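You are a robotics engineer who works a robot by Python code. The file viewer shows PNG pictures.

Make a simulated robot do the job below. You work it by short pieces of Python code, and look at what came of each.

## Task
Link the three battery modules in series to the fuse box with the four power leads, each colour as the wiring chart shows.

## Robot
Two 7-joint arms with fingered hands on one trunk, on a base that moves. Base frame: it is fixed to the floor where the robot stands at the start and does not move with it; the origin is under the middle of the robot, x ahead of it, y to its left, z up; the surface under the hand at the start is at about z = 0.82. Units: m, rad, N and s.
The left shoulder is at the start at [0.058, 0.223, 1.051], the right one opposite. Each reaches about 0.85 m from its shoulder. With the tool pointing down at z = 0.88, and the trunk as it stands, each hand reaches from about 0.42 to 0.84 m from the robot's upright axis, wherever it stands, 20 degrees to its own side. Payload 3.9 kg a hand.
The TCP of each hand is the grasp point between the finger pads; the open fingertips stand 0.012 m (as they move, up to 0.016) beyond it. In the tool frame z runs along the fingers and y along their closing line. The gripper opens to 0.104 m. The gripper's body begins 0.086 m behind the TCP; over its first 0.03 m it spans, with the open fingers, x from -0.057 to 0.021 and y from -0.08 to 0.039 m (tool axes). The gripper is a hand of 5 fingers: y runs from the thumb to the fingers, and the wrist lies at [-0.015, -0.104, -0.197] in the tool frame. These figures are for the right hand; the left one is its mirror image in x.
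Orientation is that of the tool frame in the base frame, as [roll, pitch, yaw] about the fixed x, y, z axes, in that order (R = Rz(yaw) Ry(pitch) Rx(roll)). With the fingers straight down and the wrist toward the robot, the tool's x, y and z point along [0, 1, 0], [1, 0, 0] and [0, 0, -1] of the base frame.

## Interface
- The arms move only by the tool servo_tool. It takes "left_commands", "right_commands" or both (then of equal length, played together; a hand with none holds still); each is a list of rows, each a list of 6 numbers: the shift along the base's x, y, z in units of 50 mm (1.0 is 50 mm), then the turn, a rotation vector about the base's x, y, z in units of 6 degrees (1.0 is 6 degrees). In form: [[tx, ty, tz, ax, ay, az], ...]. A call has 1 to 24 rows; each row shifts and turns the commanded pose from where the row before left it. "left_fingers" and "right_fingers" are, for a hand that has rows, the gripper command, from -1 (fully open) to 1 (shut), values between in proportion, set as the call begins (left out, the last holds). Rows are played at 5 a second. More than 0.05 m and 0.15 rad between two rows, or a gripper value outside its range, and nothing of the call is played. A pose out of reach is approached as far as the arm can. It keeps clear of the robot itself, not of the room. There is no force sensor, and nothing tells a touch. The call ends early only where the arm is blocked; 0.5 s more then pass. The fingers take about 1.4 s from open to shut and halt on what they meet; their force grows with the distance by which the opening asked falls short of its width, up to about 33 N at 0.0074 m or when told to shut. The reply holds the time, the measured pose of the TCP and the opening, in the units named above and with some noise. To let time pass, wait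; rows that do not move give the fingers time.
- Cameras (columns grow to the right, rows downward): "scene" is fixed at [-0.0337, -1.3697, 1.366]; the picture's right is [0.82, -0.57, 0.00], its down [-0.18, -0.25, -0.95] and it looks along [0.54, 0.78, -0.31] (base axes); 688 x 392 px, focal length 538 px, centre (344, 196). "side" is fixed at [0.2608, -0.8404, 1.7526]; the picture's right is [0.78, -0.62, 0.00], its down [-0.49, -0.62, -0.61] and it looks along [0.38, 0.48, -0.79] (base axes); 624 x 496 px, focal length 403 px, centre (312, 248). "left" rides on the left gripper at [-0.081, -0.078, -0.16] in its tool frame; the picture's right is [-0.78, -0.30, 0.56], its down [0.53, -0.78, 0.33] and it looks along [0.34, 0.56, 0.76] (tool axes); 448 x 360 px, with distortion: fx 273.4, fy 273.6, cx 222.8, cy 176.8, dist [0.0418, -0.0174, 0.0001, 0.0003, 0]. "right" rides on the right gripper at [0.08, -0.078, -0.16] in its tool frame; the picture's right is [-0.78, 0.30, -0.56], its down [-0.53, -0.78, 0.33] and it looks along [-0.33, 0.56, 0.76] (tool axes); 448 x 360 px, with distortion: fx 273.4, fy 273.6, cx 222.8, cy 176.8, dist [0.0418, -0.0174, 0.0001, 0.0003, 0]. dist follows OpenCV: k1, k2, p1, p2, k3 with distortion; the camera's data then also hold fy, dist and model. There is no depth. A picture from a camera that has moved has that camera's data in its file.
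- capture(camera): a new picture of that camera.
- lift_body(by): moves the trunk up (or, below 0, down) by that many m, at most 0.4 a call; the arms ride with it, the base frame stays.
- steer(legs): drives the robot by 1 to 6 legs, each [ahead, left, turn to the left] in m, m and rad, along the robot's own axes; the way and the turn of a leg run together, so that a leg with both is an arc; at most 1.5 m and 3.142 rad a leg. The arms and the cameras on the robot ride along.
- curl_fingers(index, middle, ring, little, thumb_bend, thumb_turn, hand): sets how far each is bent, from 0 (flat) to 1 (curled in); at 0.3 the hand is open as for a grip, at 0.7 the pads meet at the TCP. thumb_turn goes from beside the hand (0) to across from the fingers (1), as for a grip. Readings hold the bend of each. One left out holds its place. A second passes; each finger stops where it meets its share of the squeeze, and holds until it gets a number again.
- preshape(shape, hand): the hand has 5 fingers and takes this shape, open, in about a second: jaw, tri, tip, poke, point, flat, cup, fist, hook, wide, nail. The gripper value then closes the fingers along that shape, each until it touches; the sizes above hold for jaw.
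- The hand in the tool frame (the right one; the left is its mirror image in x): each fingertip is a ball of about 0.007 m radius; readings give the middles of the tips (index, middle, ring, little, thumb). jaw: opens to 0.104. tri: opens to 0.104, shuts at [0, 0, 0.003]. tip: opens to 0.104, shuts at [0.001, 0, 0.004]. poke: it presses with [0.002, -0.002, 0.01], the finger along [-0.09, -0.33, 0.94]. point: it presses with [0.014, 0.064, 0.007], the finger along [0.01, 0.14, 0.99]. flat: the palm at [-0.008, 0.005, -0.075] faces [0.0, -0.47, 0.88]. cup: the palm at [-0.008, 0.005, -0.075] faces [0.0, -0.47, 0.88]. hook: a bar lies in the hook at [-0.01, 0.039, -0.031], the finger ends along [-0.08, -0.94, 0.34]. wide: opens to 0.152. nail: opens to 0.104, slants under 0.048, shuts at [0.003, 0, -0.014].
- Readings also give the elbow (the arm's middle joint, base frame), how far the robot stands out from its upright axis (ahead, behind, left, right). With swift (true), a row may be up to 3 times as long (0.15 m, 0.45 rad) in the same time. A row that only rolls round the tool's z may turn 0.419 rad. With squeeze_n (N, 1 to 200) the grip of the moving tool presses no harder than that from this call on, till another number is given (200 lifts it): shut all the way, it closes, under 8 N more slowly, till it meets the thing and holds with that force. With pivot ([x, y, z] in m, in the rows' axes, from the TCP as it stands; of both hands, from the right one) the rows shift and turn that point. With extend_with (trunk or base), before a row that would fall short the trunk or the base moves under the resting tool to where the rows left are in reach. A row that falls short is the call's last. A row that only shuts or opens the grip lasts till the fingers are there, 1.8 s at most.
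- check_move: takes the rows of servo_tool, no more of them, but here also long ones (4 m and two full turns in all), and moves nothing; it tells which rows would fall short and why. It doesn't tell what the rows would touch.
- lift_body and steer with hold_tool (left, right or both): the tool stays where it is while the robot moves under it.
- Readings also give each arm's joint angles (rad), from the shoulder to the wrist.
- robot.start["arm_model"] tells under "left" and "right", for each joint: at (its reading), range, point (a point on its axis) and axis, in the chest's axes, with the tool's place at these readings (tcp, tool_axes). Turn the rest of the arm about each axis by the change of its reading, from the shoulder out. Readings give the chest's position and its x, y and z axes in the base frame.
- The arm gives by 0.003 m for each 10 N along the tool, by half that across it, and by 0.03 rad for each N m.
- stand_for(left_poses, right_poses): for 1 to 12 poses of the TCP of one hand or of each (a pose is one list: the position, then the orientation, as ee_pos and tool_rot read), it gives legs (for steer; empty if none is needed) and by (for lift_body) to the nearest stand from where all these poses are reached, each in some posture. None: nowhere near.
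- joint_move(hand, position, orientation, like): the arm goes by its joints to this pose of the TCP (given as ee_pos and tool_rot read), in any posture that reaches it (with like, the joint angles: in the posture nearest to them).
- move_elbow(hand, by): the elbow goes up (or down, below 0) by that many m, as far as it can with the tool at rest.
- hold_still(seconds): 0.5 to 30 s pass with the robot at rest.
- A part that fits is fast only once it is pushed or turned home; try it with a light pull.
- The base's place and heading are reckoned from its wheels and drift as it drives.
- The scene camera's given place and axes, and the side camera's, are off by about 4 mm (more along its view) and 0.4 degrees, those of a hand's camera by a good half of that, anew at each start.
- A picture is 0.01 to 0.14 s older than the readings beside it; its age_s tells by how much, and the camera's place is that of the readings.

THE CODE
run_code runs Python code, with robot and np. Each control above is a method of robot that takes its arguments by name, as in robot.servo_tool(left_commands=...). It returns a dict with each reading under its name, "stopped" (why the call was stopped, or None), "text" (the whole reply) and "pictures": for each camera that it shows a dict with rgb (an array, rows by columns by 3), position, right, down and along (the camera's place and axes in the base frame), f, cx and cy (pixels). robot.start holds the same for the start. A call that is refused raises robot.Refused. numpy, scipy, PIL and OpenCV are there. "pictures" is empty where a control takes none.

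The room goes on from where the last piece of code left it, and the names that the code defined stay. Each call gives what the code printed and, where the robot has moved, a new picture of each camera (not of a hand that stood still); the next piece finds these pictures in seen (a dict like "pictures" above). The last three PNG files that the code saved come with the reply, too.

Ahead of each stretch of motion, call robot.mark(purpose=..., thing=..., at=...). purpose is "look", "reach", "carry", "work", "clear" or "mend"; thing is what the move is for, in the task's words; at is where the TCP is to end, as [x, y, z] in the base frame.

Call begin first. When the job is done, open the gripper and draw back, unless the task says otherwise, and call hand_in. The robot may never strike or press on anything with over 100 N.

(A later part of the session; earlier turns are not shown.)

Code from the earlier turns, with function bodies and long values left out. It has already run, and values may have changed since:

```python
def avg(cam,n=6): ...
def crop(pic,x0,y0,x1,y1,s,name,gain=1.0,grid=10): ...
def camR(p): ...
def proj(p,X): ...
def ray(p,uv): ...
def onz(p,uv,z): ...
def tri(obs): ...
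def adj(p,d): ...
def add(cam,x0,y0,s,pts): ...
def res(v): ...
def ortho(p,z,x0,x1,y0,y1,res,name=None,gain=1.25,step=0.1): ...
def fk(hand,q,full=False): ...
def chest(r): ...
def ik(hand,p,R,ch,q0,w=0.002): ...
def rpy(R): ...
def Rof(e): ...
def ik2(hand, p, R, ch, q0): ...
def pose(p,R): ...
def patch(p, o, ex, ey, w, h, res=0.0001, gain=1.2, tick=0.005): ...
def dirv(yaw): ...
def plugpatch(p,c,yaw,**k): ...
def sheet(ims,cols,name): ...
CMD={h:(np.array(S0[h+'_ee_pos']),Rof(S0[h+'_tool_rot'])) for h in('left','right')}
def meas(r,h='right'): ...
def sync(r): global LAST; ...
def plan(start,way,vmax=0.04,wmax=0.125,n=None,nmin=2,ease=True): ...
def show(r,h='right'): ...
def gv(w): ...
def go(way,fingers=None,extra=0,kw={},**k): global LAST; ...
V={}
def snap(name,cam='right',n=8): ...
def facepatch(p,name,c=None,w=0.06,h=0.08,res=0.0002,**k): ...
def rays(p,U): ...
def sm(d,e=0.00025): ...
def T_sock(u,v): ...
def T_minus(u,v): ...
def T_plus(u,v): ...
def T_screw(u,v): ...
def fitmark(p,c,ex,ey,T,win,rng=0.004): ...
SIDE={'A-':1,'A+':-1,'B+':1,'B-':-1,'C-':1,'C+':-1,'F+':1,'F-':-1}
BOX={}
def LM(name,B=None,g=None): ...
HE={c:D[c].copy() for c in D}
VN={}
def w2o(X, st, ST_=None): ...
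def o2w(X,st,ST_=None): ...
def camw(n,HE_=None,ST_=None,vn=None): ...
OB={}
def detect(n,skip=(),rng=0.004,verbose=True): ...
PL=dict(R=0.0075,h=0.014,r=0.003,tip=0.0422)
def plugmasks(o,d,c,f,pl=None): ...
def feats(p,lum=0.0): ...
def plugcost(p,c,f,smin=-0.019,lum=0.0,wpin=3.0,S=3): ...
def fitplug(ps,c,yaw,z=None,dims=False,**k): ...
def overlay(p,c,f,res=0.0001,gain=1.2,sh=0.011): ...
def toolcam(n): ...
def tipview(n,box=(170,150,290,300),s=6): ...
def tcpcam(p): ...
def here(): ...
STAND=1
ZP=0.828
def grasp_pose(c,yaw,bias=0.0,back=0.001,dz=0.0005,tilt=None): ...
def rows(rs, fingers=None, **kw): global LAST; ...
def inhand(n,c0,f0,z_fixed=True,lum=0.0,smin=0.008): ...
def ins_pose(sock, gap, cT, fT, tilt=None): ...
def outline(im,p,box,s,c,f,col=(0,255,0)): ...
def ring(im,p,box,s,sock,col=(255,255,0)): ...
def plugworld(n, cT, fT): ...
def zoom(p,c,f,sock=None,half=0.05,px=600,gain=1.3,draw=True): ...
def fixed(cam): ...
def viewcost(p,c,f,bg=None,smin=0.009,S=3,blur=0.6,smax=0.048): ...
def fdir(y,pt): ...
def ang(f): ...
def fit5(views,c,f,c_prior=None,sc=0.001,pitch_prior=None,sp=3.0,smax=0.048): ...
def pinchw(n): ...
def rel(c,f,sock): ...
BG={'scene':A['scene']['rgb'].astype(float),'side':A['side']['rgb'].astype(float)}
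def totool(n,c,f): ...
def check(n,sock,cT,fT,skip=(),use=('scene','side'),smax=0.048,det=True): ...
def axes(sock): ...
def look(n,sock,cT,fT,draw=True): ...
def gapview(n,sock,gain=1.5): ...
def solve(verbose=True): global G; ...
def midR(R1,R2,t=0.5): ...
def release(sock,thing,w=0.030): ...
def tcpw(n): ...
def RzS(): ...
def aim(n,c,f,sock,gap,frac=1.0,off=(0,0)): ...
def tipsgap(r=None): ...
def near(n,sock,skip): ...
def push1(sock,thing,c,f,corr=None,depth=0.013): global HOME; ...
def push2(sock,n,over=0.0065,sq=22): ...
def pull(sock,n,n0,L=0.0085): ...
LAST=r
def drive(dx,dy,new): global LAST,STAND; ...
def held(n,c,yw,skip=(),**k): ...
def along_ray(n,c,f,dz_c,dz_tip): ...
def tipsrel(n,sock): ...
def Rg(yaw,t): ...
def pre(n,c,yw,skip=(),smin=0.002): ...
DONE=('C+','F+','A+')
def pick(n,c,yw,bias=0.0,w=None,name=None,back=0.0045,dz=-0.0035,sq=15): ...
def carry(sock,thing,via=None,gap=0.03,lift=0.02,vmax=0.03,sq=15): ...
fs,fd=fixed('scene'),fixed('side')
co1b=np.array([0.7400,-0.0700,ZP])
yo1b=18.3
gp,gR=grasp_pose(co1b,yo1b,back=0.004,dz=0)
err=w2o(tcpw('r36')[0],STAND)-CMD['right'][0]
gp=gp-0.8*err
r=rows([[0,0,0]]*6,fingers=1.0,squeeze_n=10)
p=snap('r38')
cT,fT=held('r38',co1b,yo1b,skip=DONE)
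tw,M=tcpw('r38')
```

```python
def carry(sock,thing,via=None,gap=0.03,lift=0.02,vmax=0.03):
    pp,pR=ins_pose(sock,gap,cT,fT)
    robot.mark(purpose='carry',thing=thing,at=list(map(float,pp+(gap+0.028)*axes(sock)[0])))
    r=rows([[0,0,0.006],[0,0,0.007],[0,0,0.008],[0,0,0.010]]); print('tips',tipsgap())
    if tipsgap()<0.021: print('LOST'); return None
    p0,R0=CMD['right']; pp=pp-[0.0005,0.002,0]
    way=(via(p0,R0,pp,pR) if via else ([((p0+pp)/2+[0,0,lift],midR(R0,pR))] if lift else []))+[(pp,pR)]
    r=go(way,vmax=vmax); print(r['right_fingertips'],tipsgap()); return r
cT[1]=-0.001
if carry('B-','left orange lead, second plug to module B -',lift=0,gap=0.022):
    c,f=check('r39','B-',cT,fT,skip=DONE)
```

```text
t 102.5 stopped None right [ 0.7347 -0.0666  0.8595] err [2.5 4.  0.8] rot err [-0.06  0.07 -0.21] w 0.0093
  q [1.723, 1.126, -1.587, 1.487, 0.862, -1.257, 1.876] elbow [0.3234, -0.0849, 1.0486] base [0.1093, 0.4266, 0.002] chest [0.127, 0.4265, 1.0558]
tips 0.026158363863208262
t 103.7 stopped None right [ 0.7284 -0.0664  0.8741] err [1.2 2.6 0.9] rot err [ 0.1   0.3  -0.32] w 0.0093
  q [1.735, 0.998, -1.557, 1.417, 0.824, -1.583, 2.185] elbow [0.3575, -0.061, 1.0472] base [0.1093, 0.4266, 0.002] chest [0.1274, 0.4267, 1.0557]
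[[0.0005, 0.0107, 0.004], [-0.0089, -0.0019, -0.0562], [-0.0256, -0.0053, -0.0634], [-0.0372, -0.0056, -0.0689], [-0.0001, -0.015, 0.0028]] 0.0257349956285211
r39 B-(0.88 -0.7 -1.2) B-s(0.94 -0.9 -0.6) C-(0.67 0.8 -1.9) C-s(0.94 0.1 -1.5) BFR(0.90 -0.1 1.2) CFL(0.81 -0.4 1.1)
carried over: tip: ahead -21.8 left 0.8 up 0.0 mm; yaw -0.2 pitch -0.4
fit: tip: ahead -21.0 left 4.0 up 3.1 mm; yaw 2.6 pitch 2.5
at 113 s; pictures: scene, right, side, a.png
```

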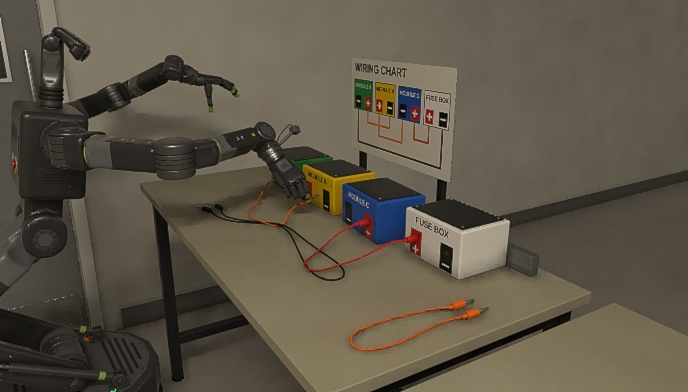

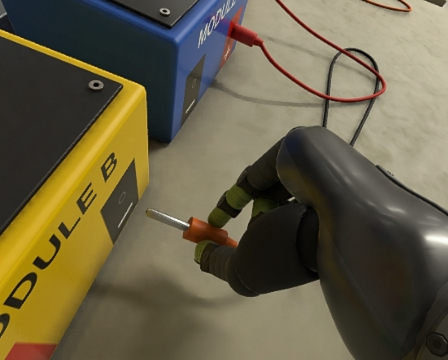

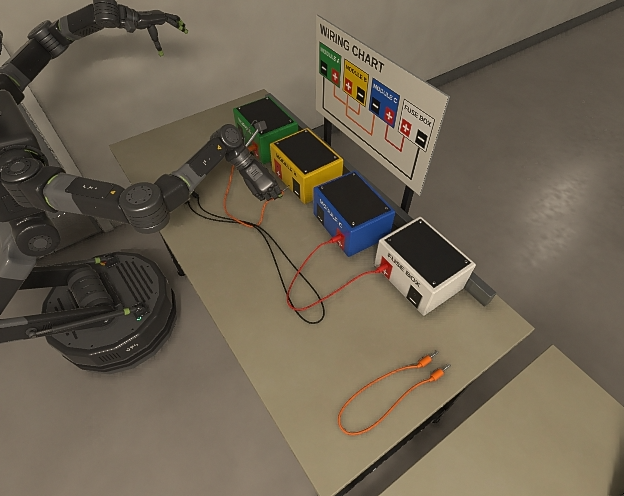

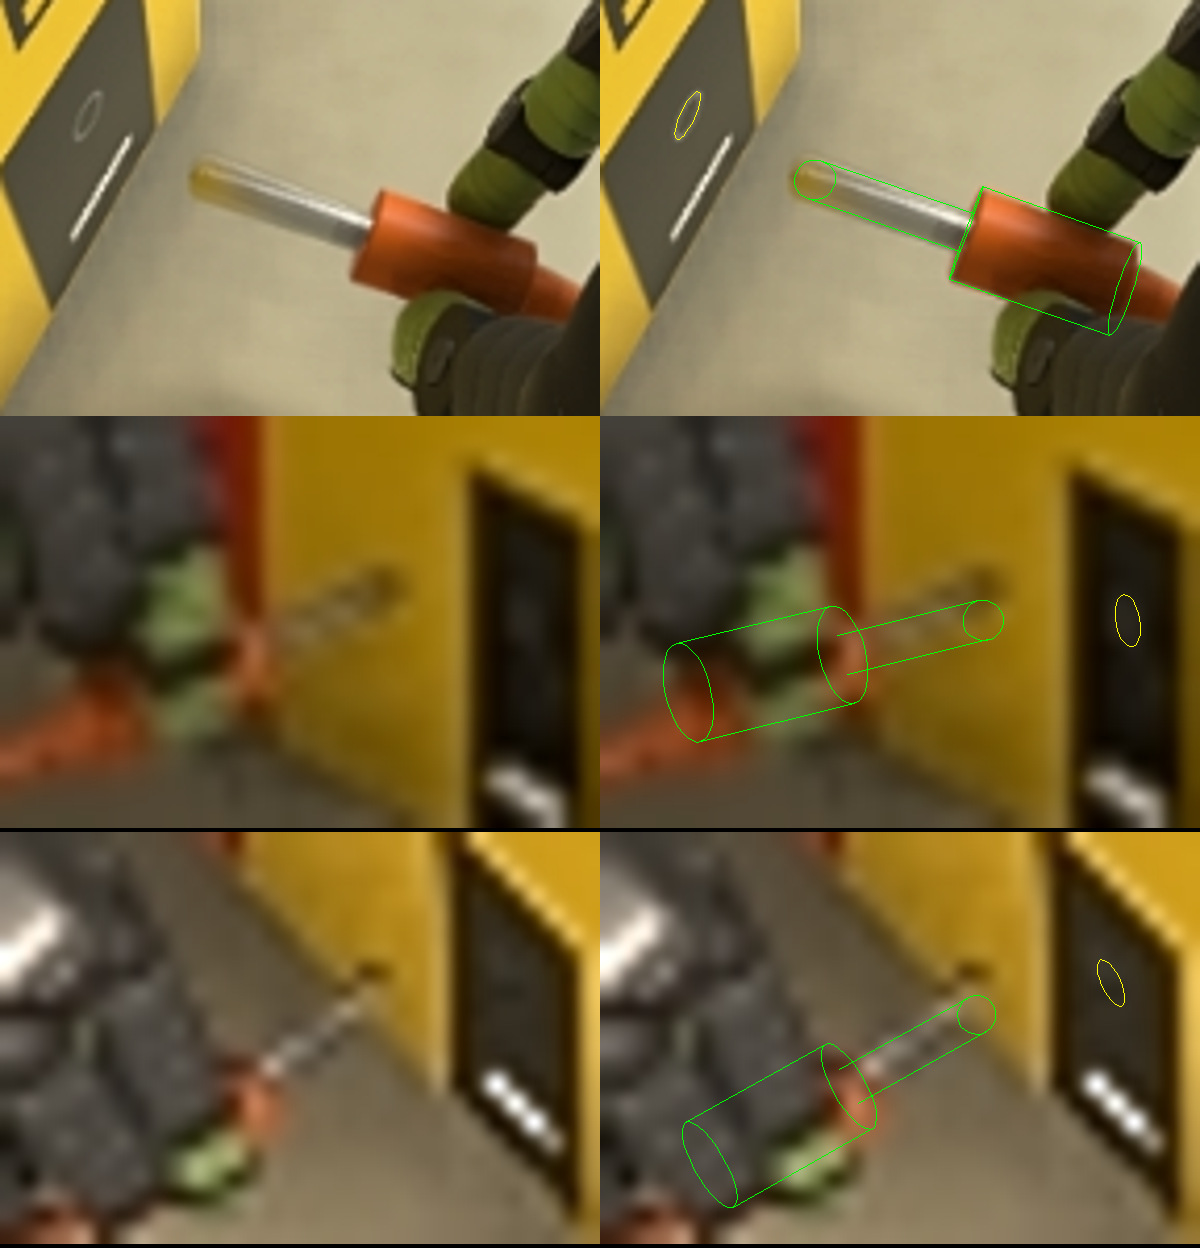

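```python
def one(p,name=None,like=None):
    p=dict(p); p['rgbf']=p['rgb'].astype(float)
    if name:
        p['cam']='right'; p['stand']=STAND; p['read']={k:v for k,v in LAST.items() if k!='pictures'}; V[name]=p; VN[name]=VN[like].copy() if like else np.zeros(6)
    return p
one(seen['right'],'r40','r39'); print(V['r40']['position']-V['r39']['position'])
fx={k:adj(one(seen[k]),HE[k]+VN[n]) for k,n in(('scene','sc'),('side','si'))}
c0=c.copy(); f0=fdir(ang(f)[0]+3,13)
c,f=fit5([(camw('r40'),None,0.009),(fx['scene'],BG['scene'],0.012),(fx['side'],BG['side'],0.012)],c0,f0,sc=0.0015,sp=8)
print(c,rel(c,f,'B-'),pinchw('r39'))
sheet([zoom(q,c,f,'B-',draw=dr) for q in(camw('r40'),fx['scene'],fx['side']) for dr in(False,True)],2,'a.png')
```

```text
[ 0.      0.     -0.0001]
[ 0.7364 -0.066   0.8697] tip: ahead -20.0 left 4.5 up 4.3 mm; yaw 1.0 pitch 4.7 [ 0.7314 -0.0674  0.8704]
at 113 s; pictures: a.png
```

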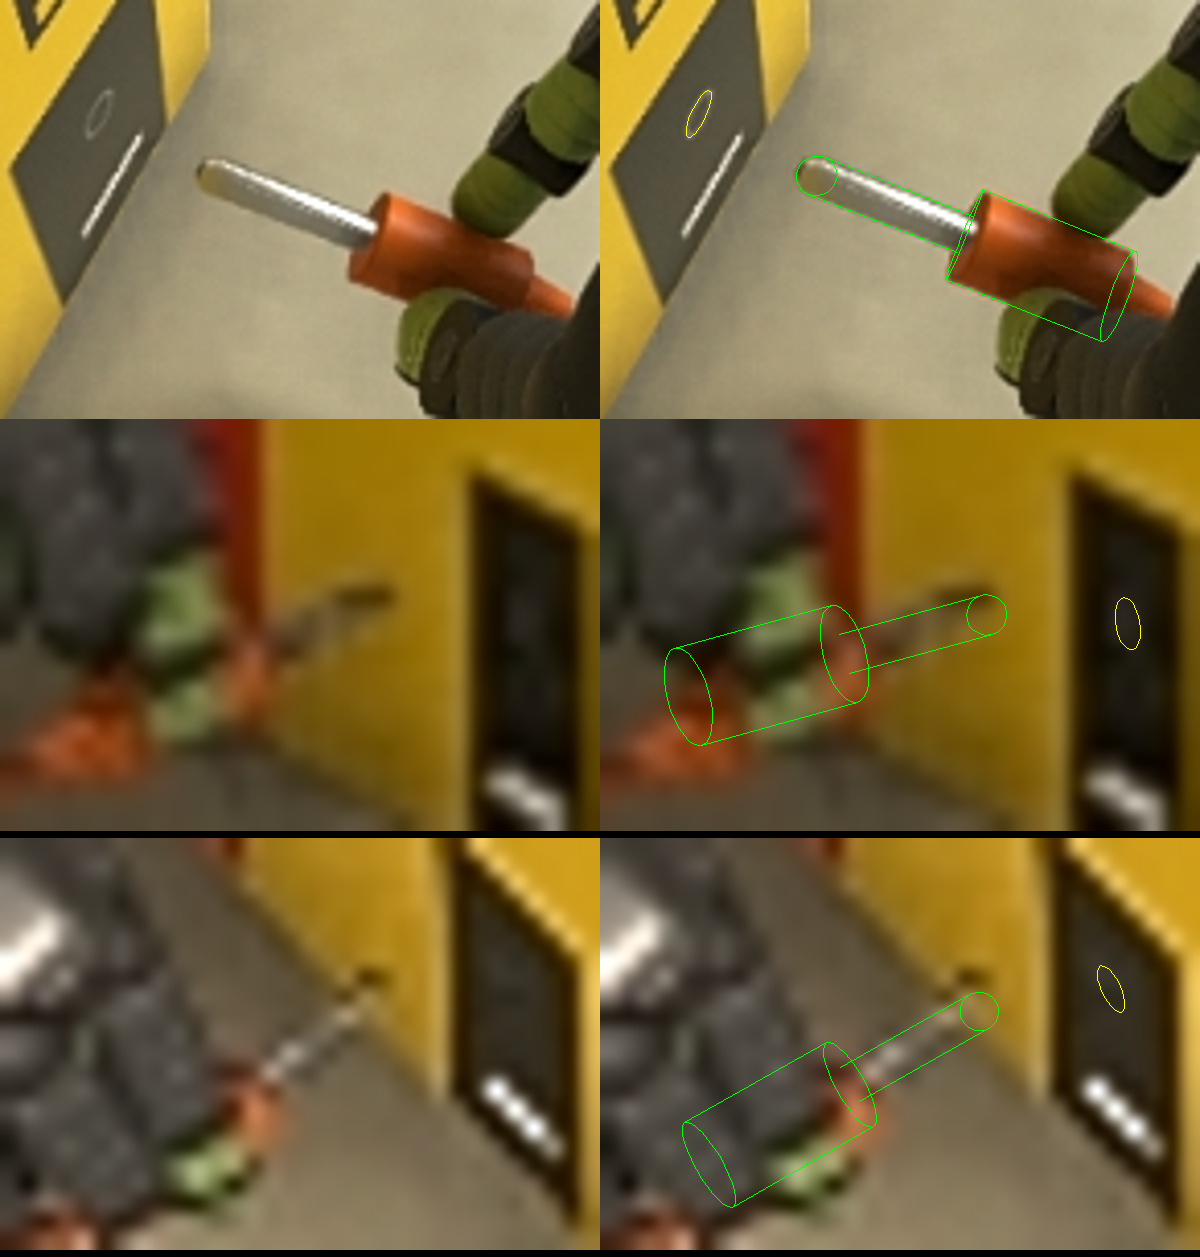

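```python
def fitdepth(n,c,f,fx,rc=(-0.007,0.003),rt=(-0.003,0.009)):
    # slide body and tip along the hand camera's rays; score in the fixed views
    c1,f1=along_ray(n,c,f,np.mean(rc),np.mean(rt))
    rs=[viewcost(fx[k],c1,f1,BG[k],0.011) for k in fx]; best=[]
    for a in np.arange(rc[0],rc[1],0.0007):
        for b in np.arange(rt[0],rt[1],0.0007):
            c2,f2=along_ray(n,c,f,a,b); best.append(([np.log((r(c2,f2)**2).mean()) for r in rs],a,b))
    for i in range(len(rs)): print(list(fx)[i],np.round(min(best,key=lambda x:x[0][i])[1:],4))
    _,a,b=min(best,key=lambda x:sum(x[0])); print(a,b); return along_ray(n,c,f,a,b)
cb,fb=c.copy(),f.copy()
c,f=fitdepth('r40',cb,fb,fx); print(c,rel(c,f,'B-'),pinchw('r39'))
sheet([zoom(q,c,f,'B-',draw=dr) for q in(camw('r40'),fx['scene'],fx['side']) for dr in(False,True)],2,'a.png')
```

```text
scene [-0.0035  0.0033]
side [ 0.0028 -0.0002]
-0.0034999999999999996 0.003300000000000001
[ 0.7368 -0.0673  0.8664] tip: ahead -20.7 left 5.8 up 7.6 mm; yaw 4.6 pitch 13.6 [ 0.7314 -0.0674  0.8704]
at 113 s; pictures: a.png
```

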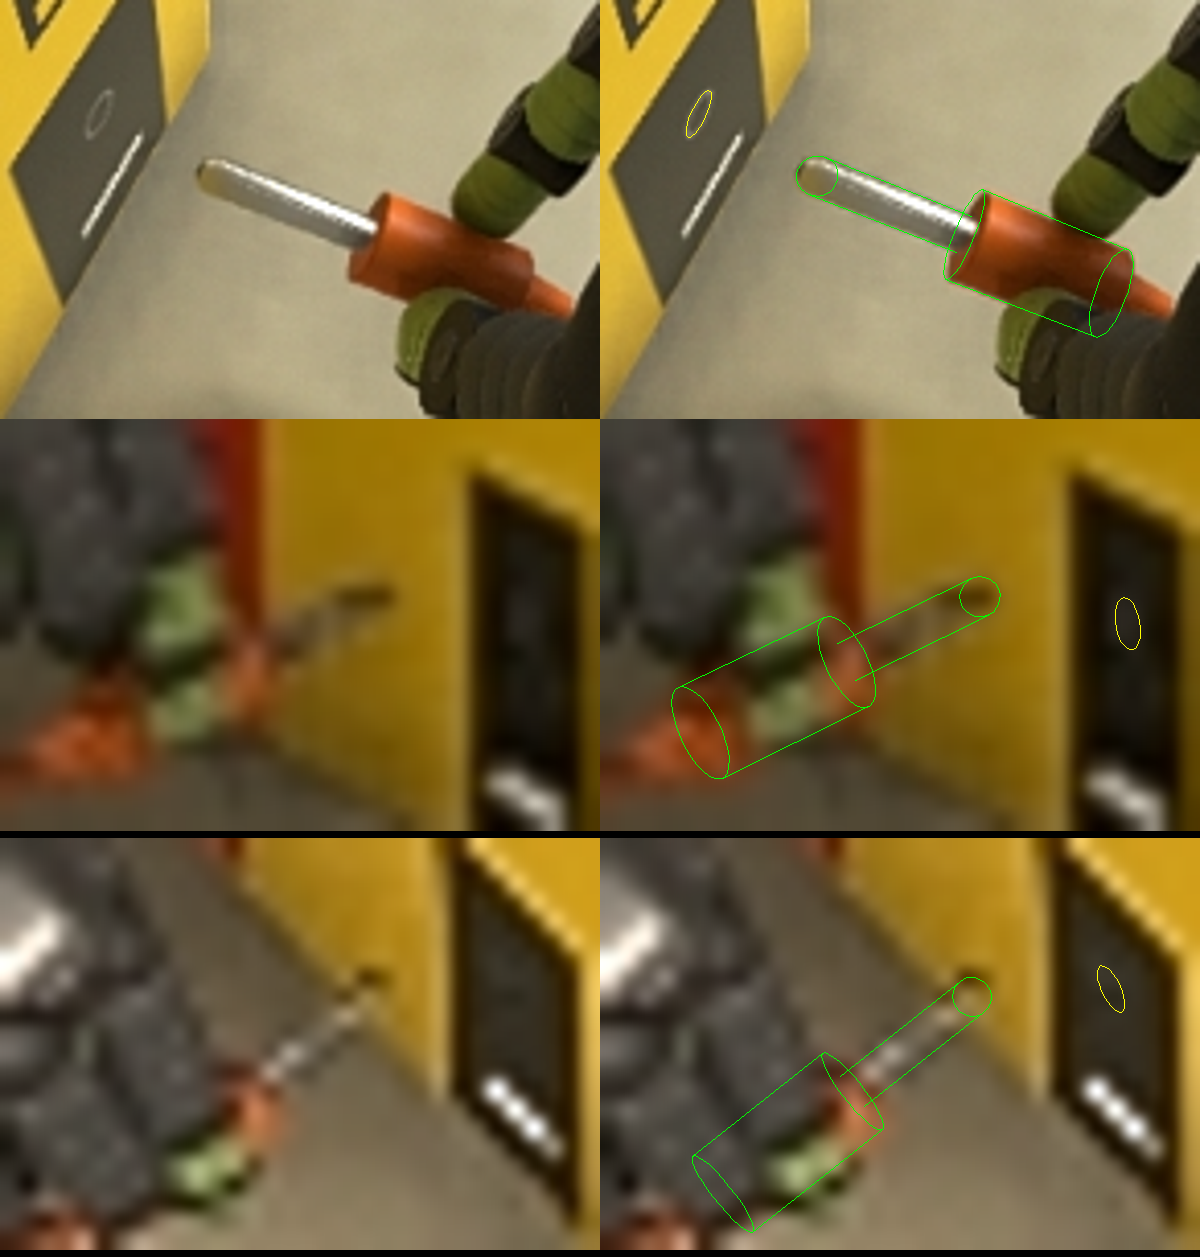

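```python
cT,fT=totool('r40',c,f)
r=go([aim('r40',c,f,'B-',0.0045,frac=0.8)],vmax=0.015); print(tipsgap(),list(r['pictures']))
```

```text
t 114.0 stopped None right [ 0.7461 -0.0694  0.8747] err [ 2.9  3.3 -0.1] rot err [-0.17  0.22 -0.19] w 0.0075
  q [1.765, 0.813, -1.562, 1.089, 0.89, -1.679, 1.995] elbow [0.4031, -0.0204, 1.0536] base [0.1093, 0.4266, 0.002] chest [0.1275, 0.4267, 1.0557]
0.02410850472343733 []
at 114 s; pictures: scene, right, side
```

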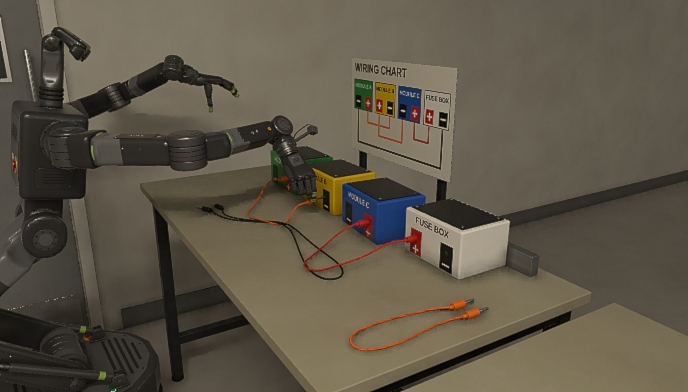

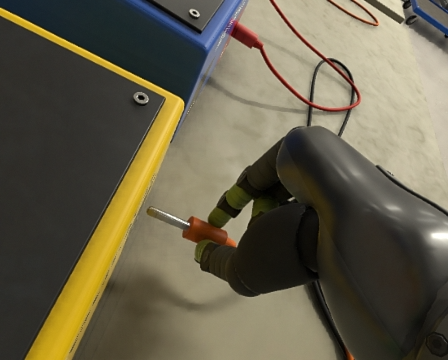

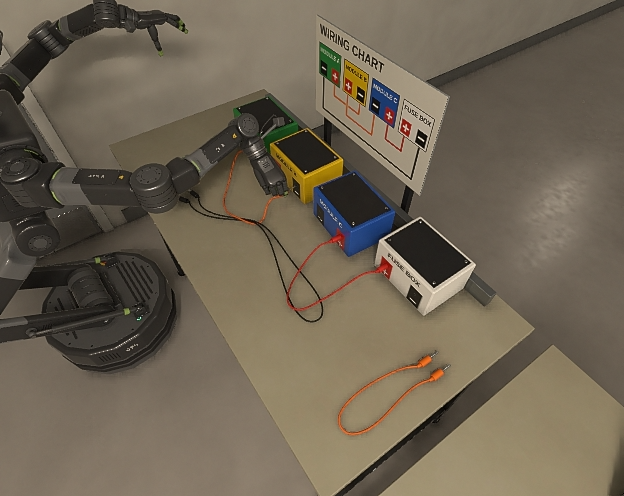

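```python
def quick(n,sock,skip,rc=(-0.004,0.003),rt=(-0.004,0.006),depth=True):
    global fx
    one(seen['right'],n); detect(n,skip=skip)
    if OB[n]: solve(False)
    fx={k:adj(one(seen[k]),HE[k]+VN[m]) for k,m in(('scene','sc'),('side','si'))}
    c,f=plugworld(n,cT,fT); print('carried over:',rel(c,f,sock))
    c2,f2=fit5([(camw(n),None,0.017)],c,f,sc=0.001,sp=0.5); print('hand fit:',rel(c2,f2,sock))
    if depth:
        c3,f3=fitdepth(n,c2,f2,fx,rc,rt); print('depth fit:',rel(c3,f3,sock))
    else: c3,f3=c2,f2
    sheet([zoom(q,c2,f2,sock,draw=dr) for q in(camw(n),fx['scene'],fx['side']) for dr in(False,True)],2,'a.png')
    return (c,f),(c2,f2),(c3,f3)
E=quick('r41','B-',tuple(SIDE))
```

```text
r41 BFR(0.80 0.2 0.2) CFL(0.79 0.1 0.6)
carried over: tip: ahead -3.6 left -0.7 up -0.4 mm; yaw 1.0 pitch 3.0
hand fit: tip: ahead -3.7 left -2.5 up -0.7 mm; yaw -1.7 pitch 2.9
scene [-0.0005  0.003 ]
side [0.0023 0.003 ]
0.00020000000000000052 0.003000000000000001
depth fit: tip: ahead -3.7 left -1.3 up 2.3 mm; yaw -0.2 pitch 6.6
at 114 s; pictures: a.png
```

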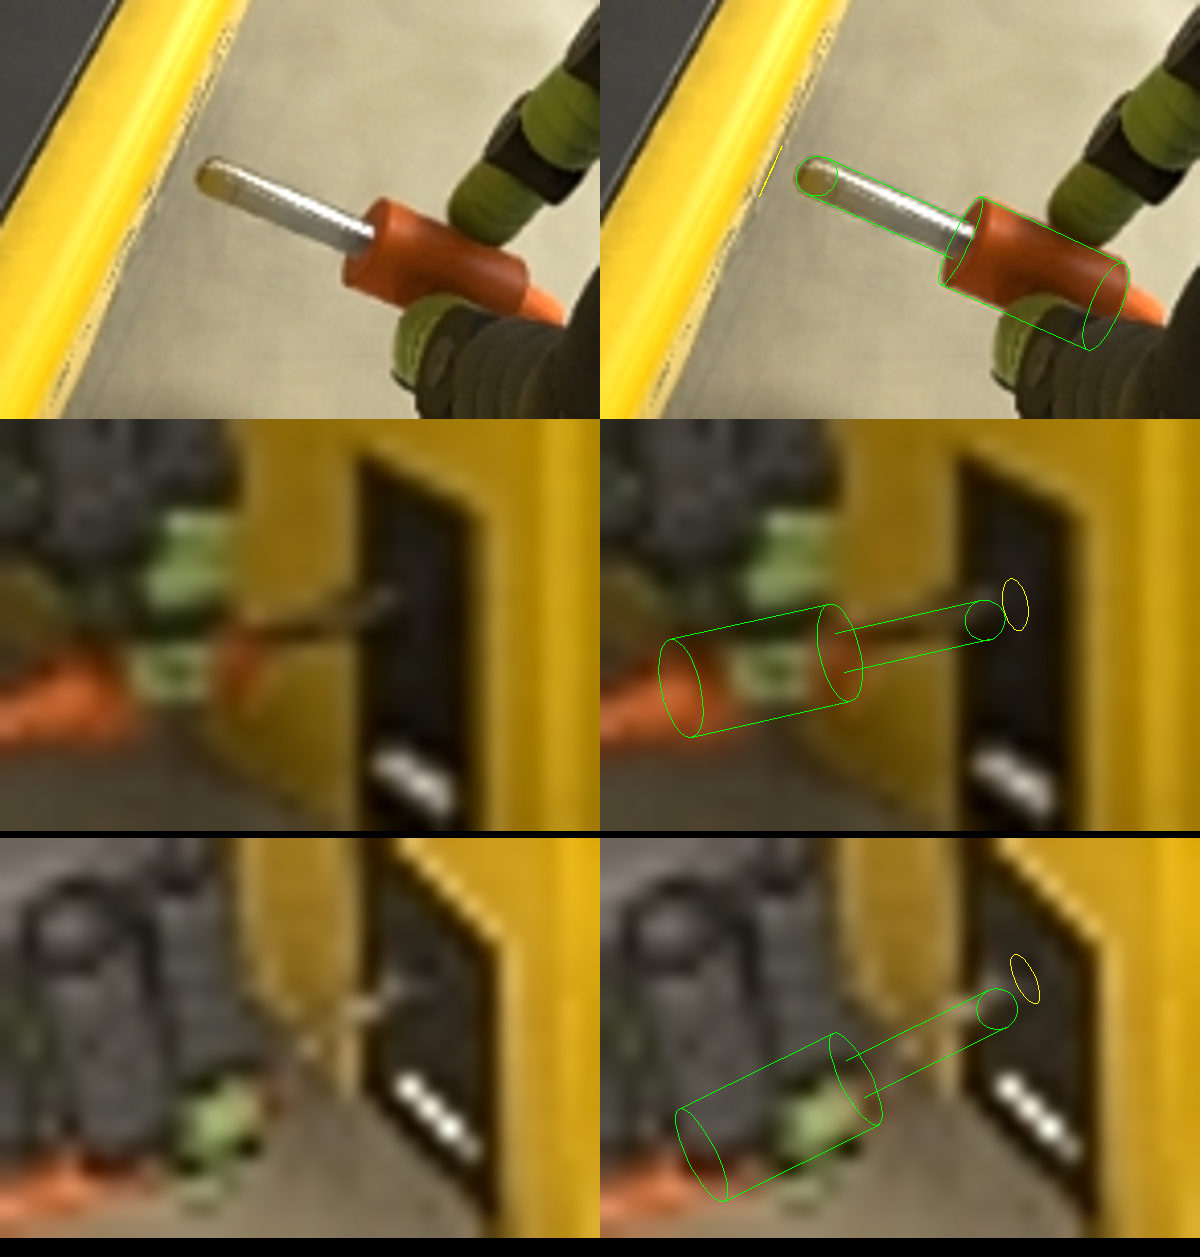

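```python
Fw,Lf,Up=axes('B-')
robot.mark(purpose='work',thing='orange plug into module B -',at=list(map(float,CMD['right'][0]+0.033*Fw)))
r=rows([0.002*Fw+0.0014*Lf-0.003*Up,0.003*Fw,0.004*Fw+0.0003*Up,0.004*Fw+0.001*Up,0.004*Fw+0.001*Up,0.004*Fw+0.0005*Up]); print(tipsgap(),r['right_fingertips'][0],r['right_fingertips'][4])
```

```text
t 116.5 stopped None right [ 0.7658 -0.0701  0.8745] err [ 1.6  2.5 -0.1] rot err [-0.17  0.22 -0.25] w 0.0001
  q [1.761, 0.735, -1.555, 0.946, 0.88, -1.639, 1.944] elbow [0.4195, -0.0011, 1.0557] base [0.1093, 0.4266, 0.002] chest [0.1276, 0.4262, 1.0556]
0.010746627377926529 [0.0032, 0.0022, 0.0038] [0.0, -0.008, 0.0027]
at 117 s; pictures: scene, right, side
```

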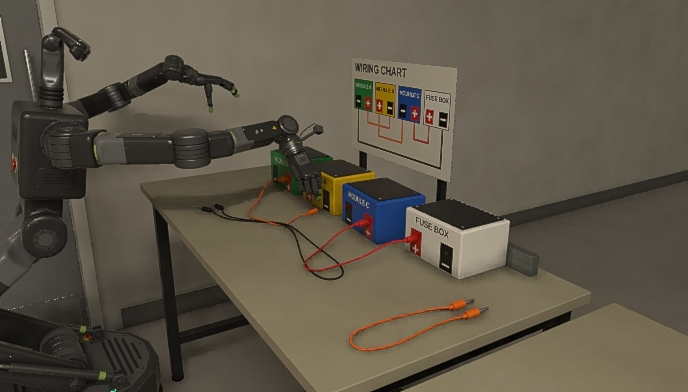

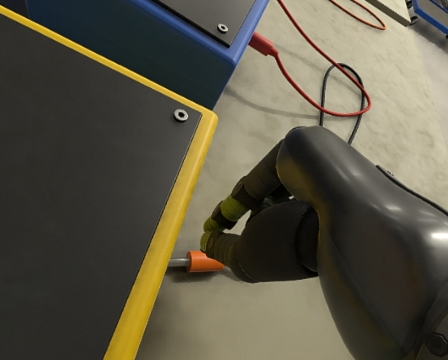

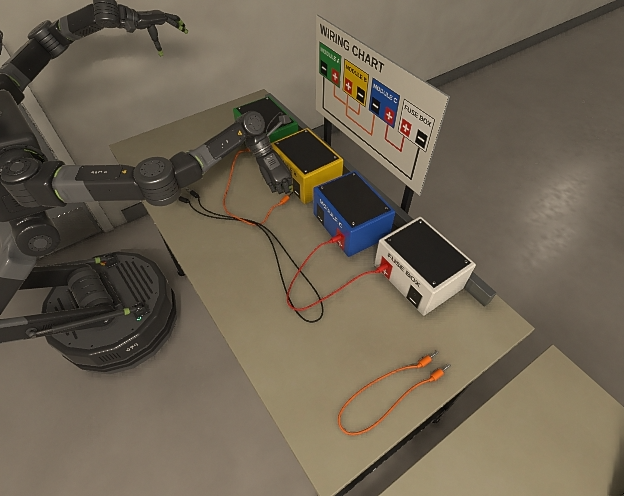

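```python
p=snap('r42'); p['stand']=STAND; VN['r42']=np.zeros(6); detect('r42',skip=tuple(SIDE)); solve(False)
fs,fd=fixed('scene'),fixed('side')
c1=onz(camw('r42'),(189,262),ZP); c2=onz(camw('r42'),(170,262.5),ZP); y0=ang((c2-c1)/np.linalg.norm(c2-c1))[0]; c0=c1-0.014*dirv(y0); print(c0,y0)
cc,yy=fitplug([fs,fd],c0,y0,z=ZP,smin=-0.016); print(cc,yy)
sheet([overlay(q,cc,yy,gain=1.4) for q in(camw('r42'),fs,fd)],1,'a.png')
print('tip to face',(cc+PL['tip']*dirv(yy)-LM('B-'))@dirv(BOX['B'][2]))
ortho(fd,0.823,0.35,0.9,-0.65,0.4,0.001,'c.png')
```

```text
r42 BFR(0.80 0.6 -0.5) CFL(0.67 0.5 -0.8)
[ 0.7568 -0.0653  0.828 ] 16.705789942750044
[ 0.7591 -0.0649  0.828 ] 16.3218713085741
tip to face 0.00013842396902528058
at 118 s; pictures: a.png, c.png
```

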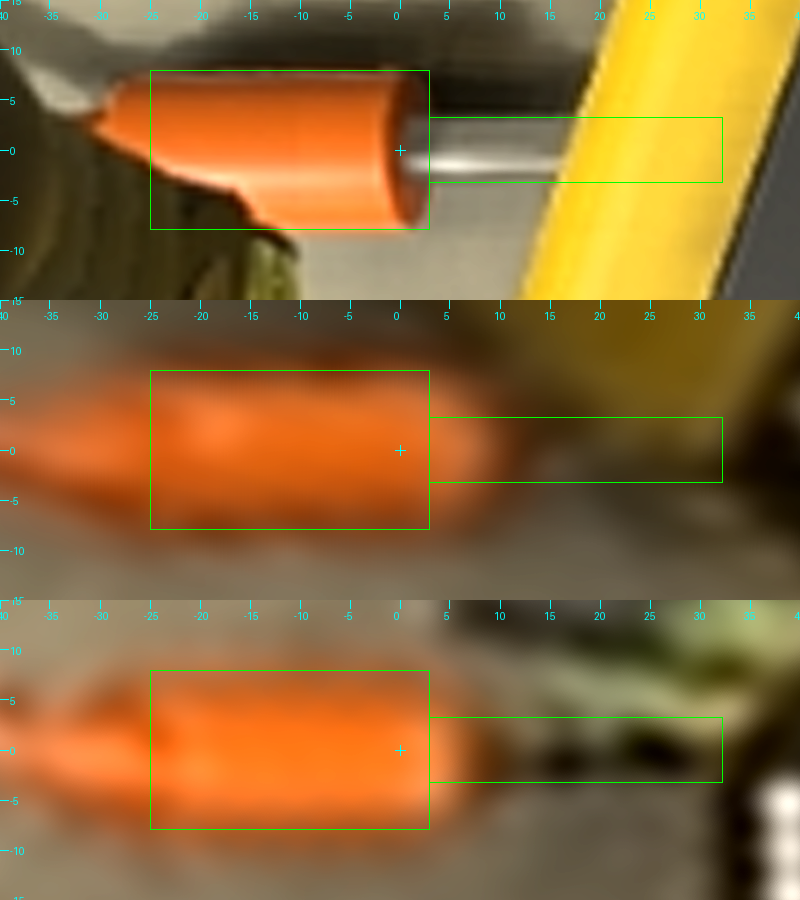

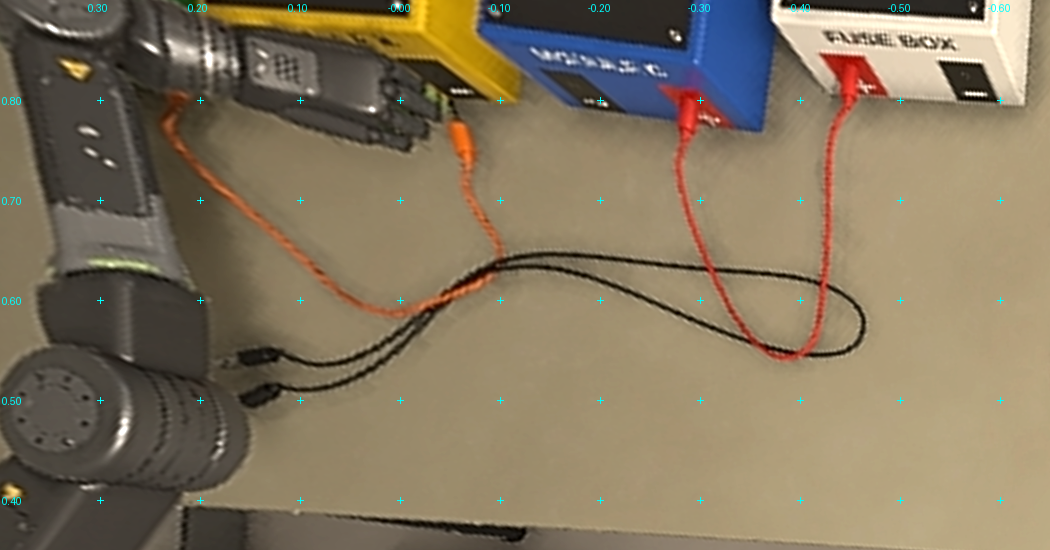

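```python
TILT=32
co1b,yo1b=np.array([0.7572,-0.0653,ZP]),16.5
gp,gR=grasp_pose(co1b,yo1b,back=0.004,dz=0)
robot.mark(purpose='mend',thing='left orange lead, second plug',at=list(map(float,gp)))
err=w2o(tcpw('r42')[0],STAND)-CMD['right'][0]; err[2]=0; print(err); gp=gp-0.8*err
p0,R0=CMD['right']
r=go([(gp+[-0.002,0,0.028],gR),(gp+[0,0,0.012],gR),(gp+[0,0,-0.003],gR)],vmax=0.012,fingers=gv(0.027))
print(r['right_fingertips'][0],r['right_fingertips'][4])
p=snap('r43',n=4); p['stand']=STAND; VN['r43']=np.zeros(6)
cT,fT=held('r43',co1b,yo1b,skip=DONE)
tw,M=tcpw('r43'); print([tw+M@LAST['right_fingertips'][i] for i in(0,4)])
```

```text
[0.001  0.0017 0.    ]
t 120.0 stopped None right [ 0.7508 -0.0632  0.8321] err [1.9 2.2 3.7] rot err [-0.1  -0.12 -0.07] w 0.0277
  q [1.606, 1.133, -1.573, 1.496, 0.73, -1.096, 2.093] elbow [0.3185, -0.0842, 1.0326] base [0.1092, 0.4266, 0.002] chest [0.1248, 0.4262, 1.058]
[0.0006, 0.0213, 0.0033] [0.001, -0.0211, 0.0027]
r43 B-(0.81 0.1 0.7) B-s(0.97 -0.1 0.9) C-(0.75 1.3 0.3) C-s(0.96 0.6 0.3) BFR(0.72 1.7 -1.5)
held [ 0.7566 -0.0658  0.828 ] (np.float64(16.814588872111706), np.float64(0.0)) [0.0028 0.0007 0.0066] [ 0.8476 -0.0094  0.5306] tcp [ 0.7508 -0.0667  0.8322] tips 0.04240613163211188
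[array([ 0.7589, -0.0866,  0.8297]), array([ 0.7471, -0.0458,  0.8304])]
at 120 s; pictures: scene, right, side, a.png
```

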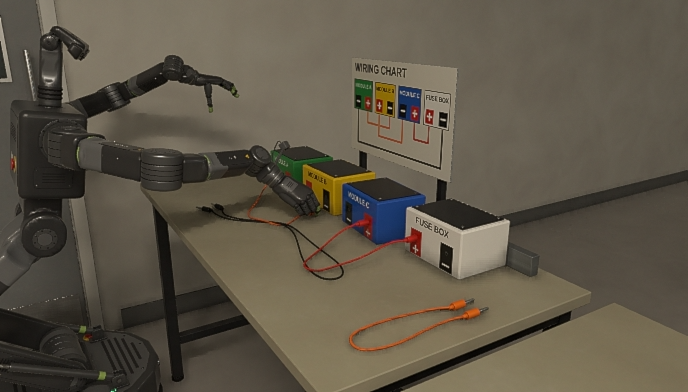

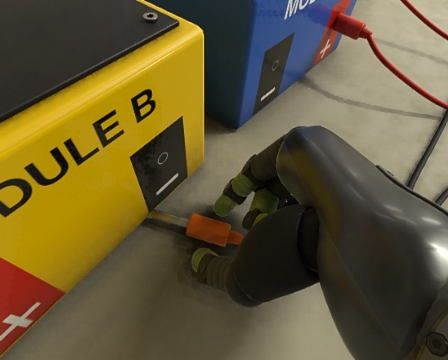

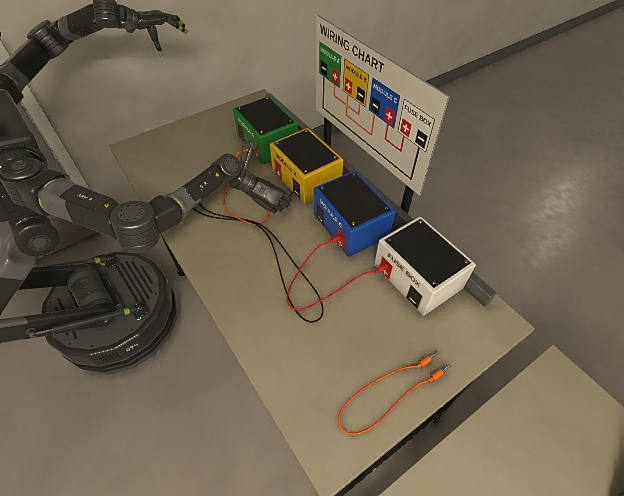

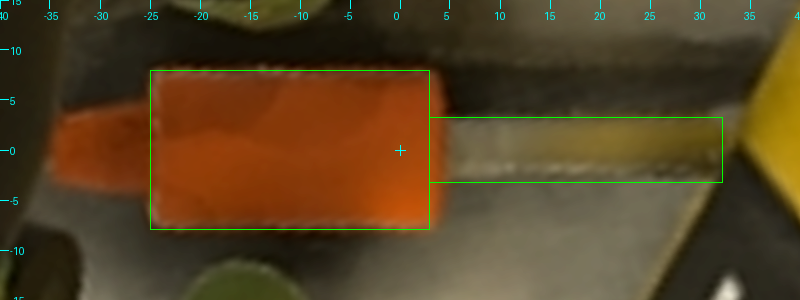

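```python
TILT=17
gp2,gR=grasp_pose(co1b,yo1b,back=0.004,dz=0)
err=w2o(tcpw('r43')[0],STAND)-CMD['right'][0]; err[2]=0; gp2=gp2-0.8*err
r=go([(gp2+[0,0,-0.003],gR)],n=4)
print(r['right_fingertips'][0],r['right_fingertips'][4])
p=snap('r44',n=4); p['stand']=STAND; VN['r44']=np.zeros(6)
cT,fT=held('r44',co1b,yo1b,skip=DONE)
tw,M=tcpw('r44'); print([tw+M@LAST['right_fingertips'][i] for i in(0,4)],VN['r44'],VN['r43'])
```

```text
t 121.3 stopped None right [ 0.7528 -0.0617  0.832 ] err [2.3 3.8 3.2] rot err [ 0.17 -0.09 -0.34] w 0.0279
  q [1.674, 0.99, -1.58, 1.312, 0.867, -1.304, 1.833] elbow [0.3595, -0.0611, 1.036] base [0.1093, 0.4266, 0.002] chest [0.1261, 0.4267, 1.0567]
[0.0003, 0.0207, 0.0045] [0.001, -0.0211, 0.0027]
r44 B-(0.73 -0.9 0.0) B-s(0.90 -0.7 1.0) C-s(0.93 -0.6 0.5)
held [ 0.7563 -0.065   0.828 ] (np.float64(16.38048325433277), np.float64(0.0)) [0.0008 0.0009 0.0051] [ 0.9555 -0.0053  0.2948] tcp [ 0.7539 -0.0648  0.8326] tips 0.04184459343810142
[array([ 0.7612, -0.0842,  0.8283]), array([ 0.7497, -0.044 ,  0.8303])] [ 0.0006 -0.0005  0.0001 -0.0017 -0.0014 -0.0001] [-0.0001  0.0004  0.0011  0.0001 -0.0003 -0.0016]
at 121 s; pictures: scene, right, side, a.png
```

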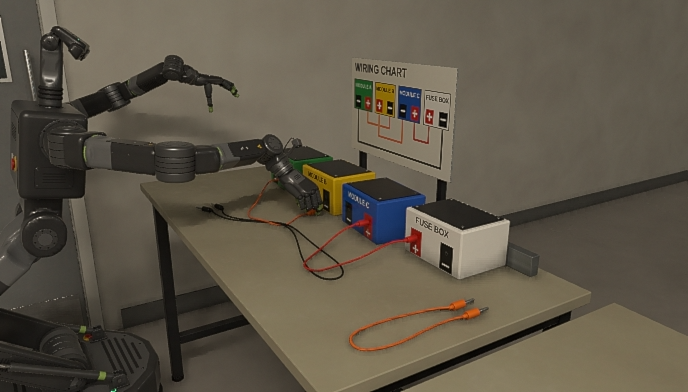

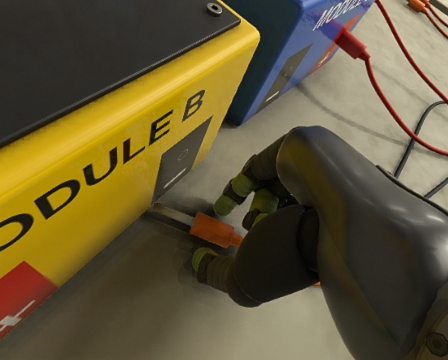

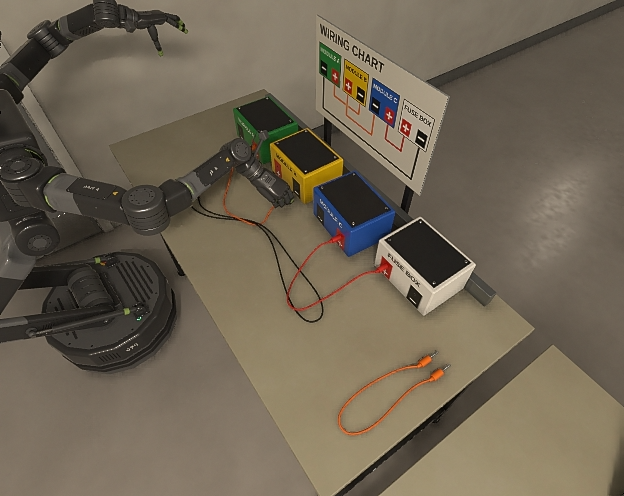

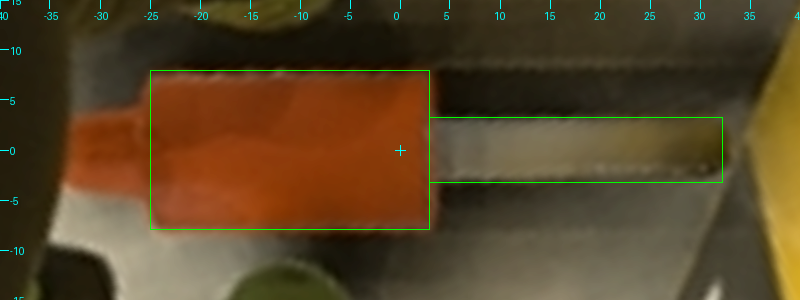

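```python
r=rows([[0,0,0]]*6,fingers=1.0,squeeze_n=8); print(r['right_fingertips'],tipsgap())
p=snap('r45',n=2); p['stand']=STAND; VN['r45']=VN['r44'].copy()
def held2(n,c,yw):
    c2,f2=np.r_[c[:2],ZP],dirv(yw)
    for k in range(3):
        c2,f2=fit5([(camw(n),None,0.008)],c2,f2,sc=0.003,pitch_prior=0,sp=0.05)
        p=camw(n); d=c2-p['position']; c2=p['position']+d*(ZP-p['position'][2])/d[2]; f2=dirv(ang(f2)[0])
    cT,fT=totool(n,c2,f2); tw,M=tcpw(n); print('held',c2,ang(f2),cT,fT,'tips z',[(tw+M@LAST['right_fingertips'][i])[2] for i in(0,4)],'gap',tipsgap())
    overlay(toolcam(n),cT,fT,gain=1.4).save('b.png'); return cT,fT
cT,fT=held2('r45',np.array([0.7563,-0.065,ZP]),16.4)
if 0.0225<tipsgap()<0.029:
    pp,pR=ins_pose('B-',0.006,cT,fT); pp=pp-[0.0015,0.003,0.0]; p0,R0=CMD['right']; Fw,Lf,Up=axes('B-')
    robot.mark(purpose='carry',thing='left orange lead, second plug to module B -',at=list(map(float,pp+0.034*Fw)))
    r=go([(p0+[0,0,0.012]-0.003*Fw,R0),((p0+pp)/2-0.007*Fw+[0,0,0.006],midR(R0,pR)),(pp,pR)],vmax=0.011,wmax=0.1); print(r['right_fingertips'],tipsgap())
```

```text
t 123.1 stopped None right [ 0.7527 -0.0612  0.8323] err [2.2 4.3 3.5] rot err [ 0.05 -0.06 -0.09] w 0.0093
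  q [1.674, 0.99, -1.58, 1.312, 0.869, -1.302, 1.829] elbow [0.3595, -0.0611, 1.036] base [0.1093, 0.4266, 0.002] chest [0.1258, 0.4268, 1.0567]
[[0.0003, 0.0094, 0.0037], [-0.0075, -0.0029, -0.0532], [-0.0253, -0.0078, -0.0609], [-0.0356, -0.0088, -0.0668], [0.0016, -0.0168, 0.0037]] 0.02623223208192547
held [ 0.7554 -0.0612  0.828 ] (np.float64(18.000537980232284), np.float64(0.0)) [ 0.0009 -0.0025  0.0053] [ 0.9553 -0.0309  0.2941] tips z [np.float64(0.8293642390087268), np.float64(0.8298088636433116)] gap 0.02623223208192547
t 124.8 stopped None right [ 0.7461 -0.0705  0.874 ] err [2.  1.9 0.7] rot err [-0.01  0.21 -0.33] w 0.0121
  q [1.752, 0.874, -1.567, 1.196, 0.871, -1.613, 2.068] elbow [0.3886, -0.0344, 1.0575] base [0.1093, 0.4266, 0.002] chest [0.1274, 0.4259, 1.0585]
[[0.0012, 0.0111, 0.0034], [-0.008, -0.004, -0.0549], [-0.025, -0.0053, -0.0632], [-0.0367, -0.0068, -0.068], [0.0007, -0.0152, 0.003]] 0.026307793522072506
at 125 s; pictures: scene, right, side, b.png
```

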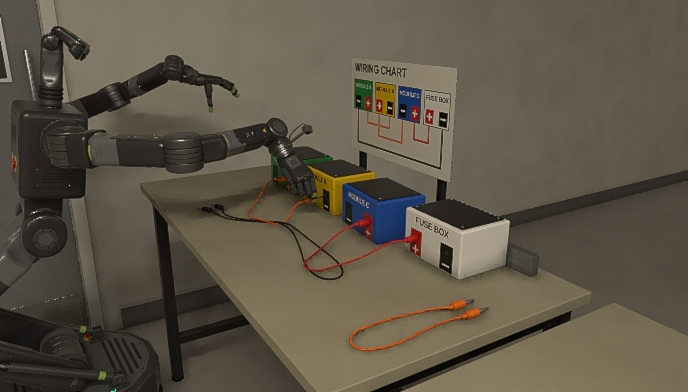

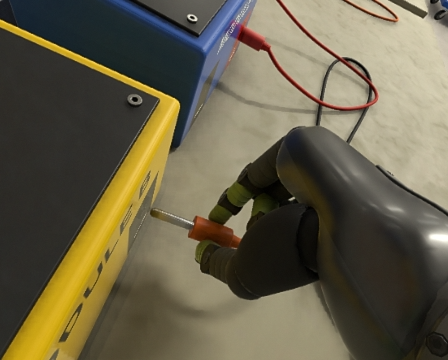

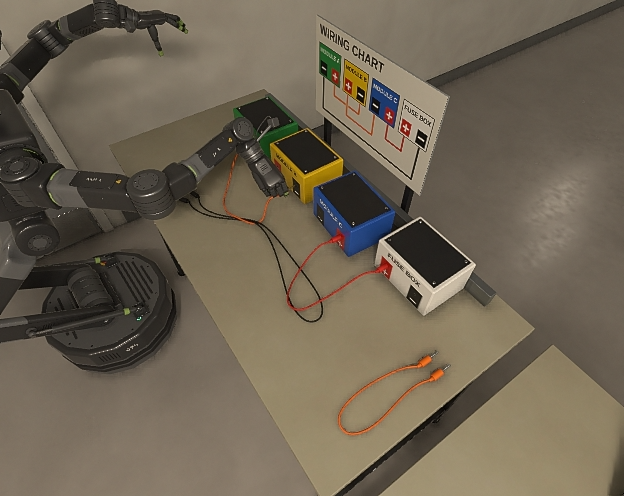

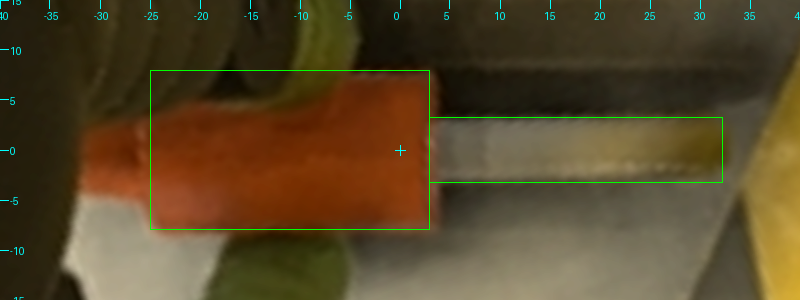

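```python
E=quick('r46','B-',tuple(SIDE),rc=(-0.003,0.002),rt=(-0.003,0.004))
```

```text
r46 BFR(0.80 0.9 1.1) CFL(0.80 0.6 1.6)
carried over: tip: ahead -5.3 left -0.6 up 1.0 mm; yaw -0.4 pitch -0.2
hand fit: tip: ahead -4.4 left -0.9 up 1.3 mm; yaw 0.5 pitch -0.2
scene [-0.0009  0.0019]
side [0.0019 0.0033]
-0.0008999999999999998 0.003300000000000001
depth fit: tip: ahead -4.6 left 0.5 up 4.6 mm; yaw 2.7 pitch 5.4
at 125 s; pictures: a.png
```

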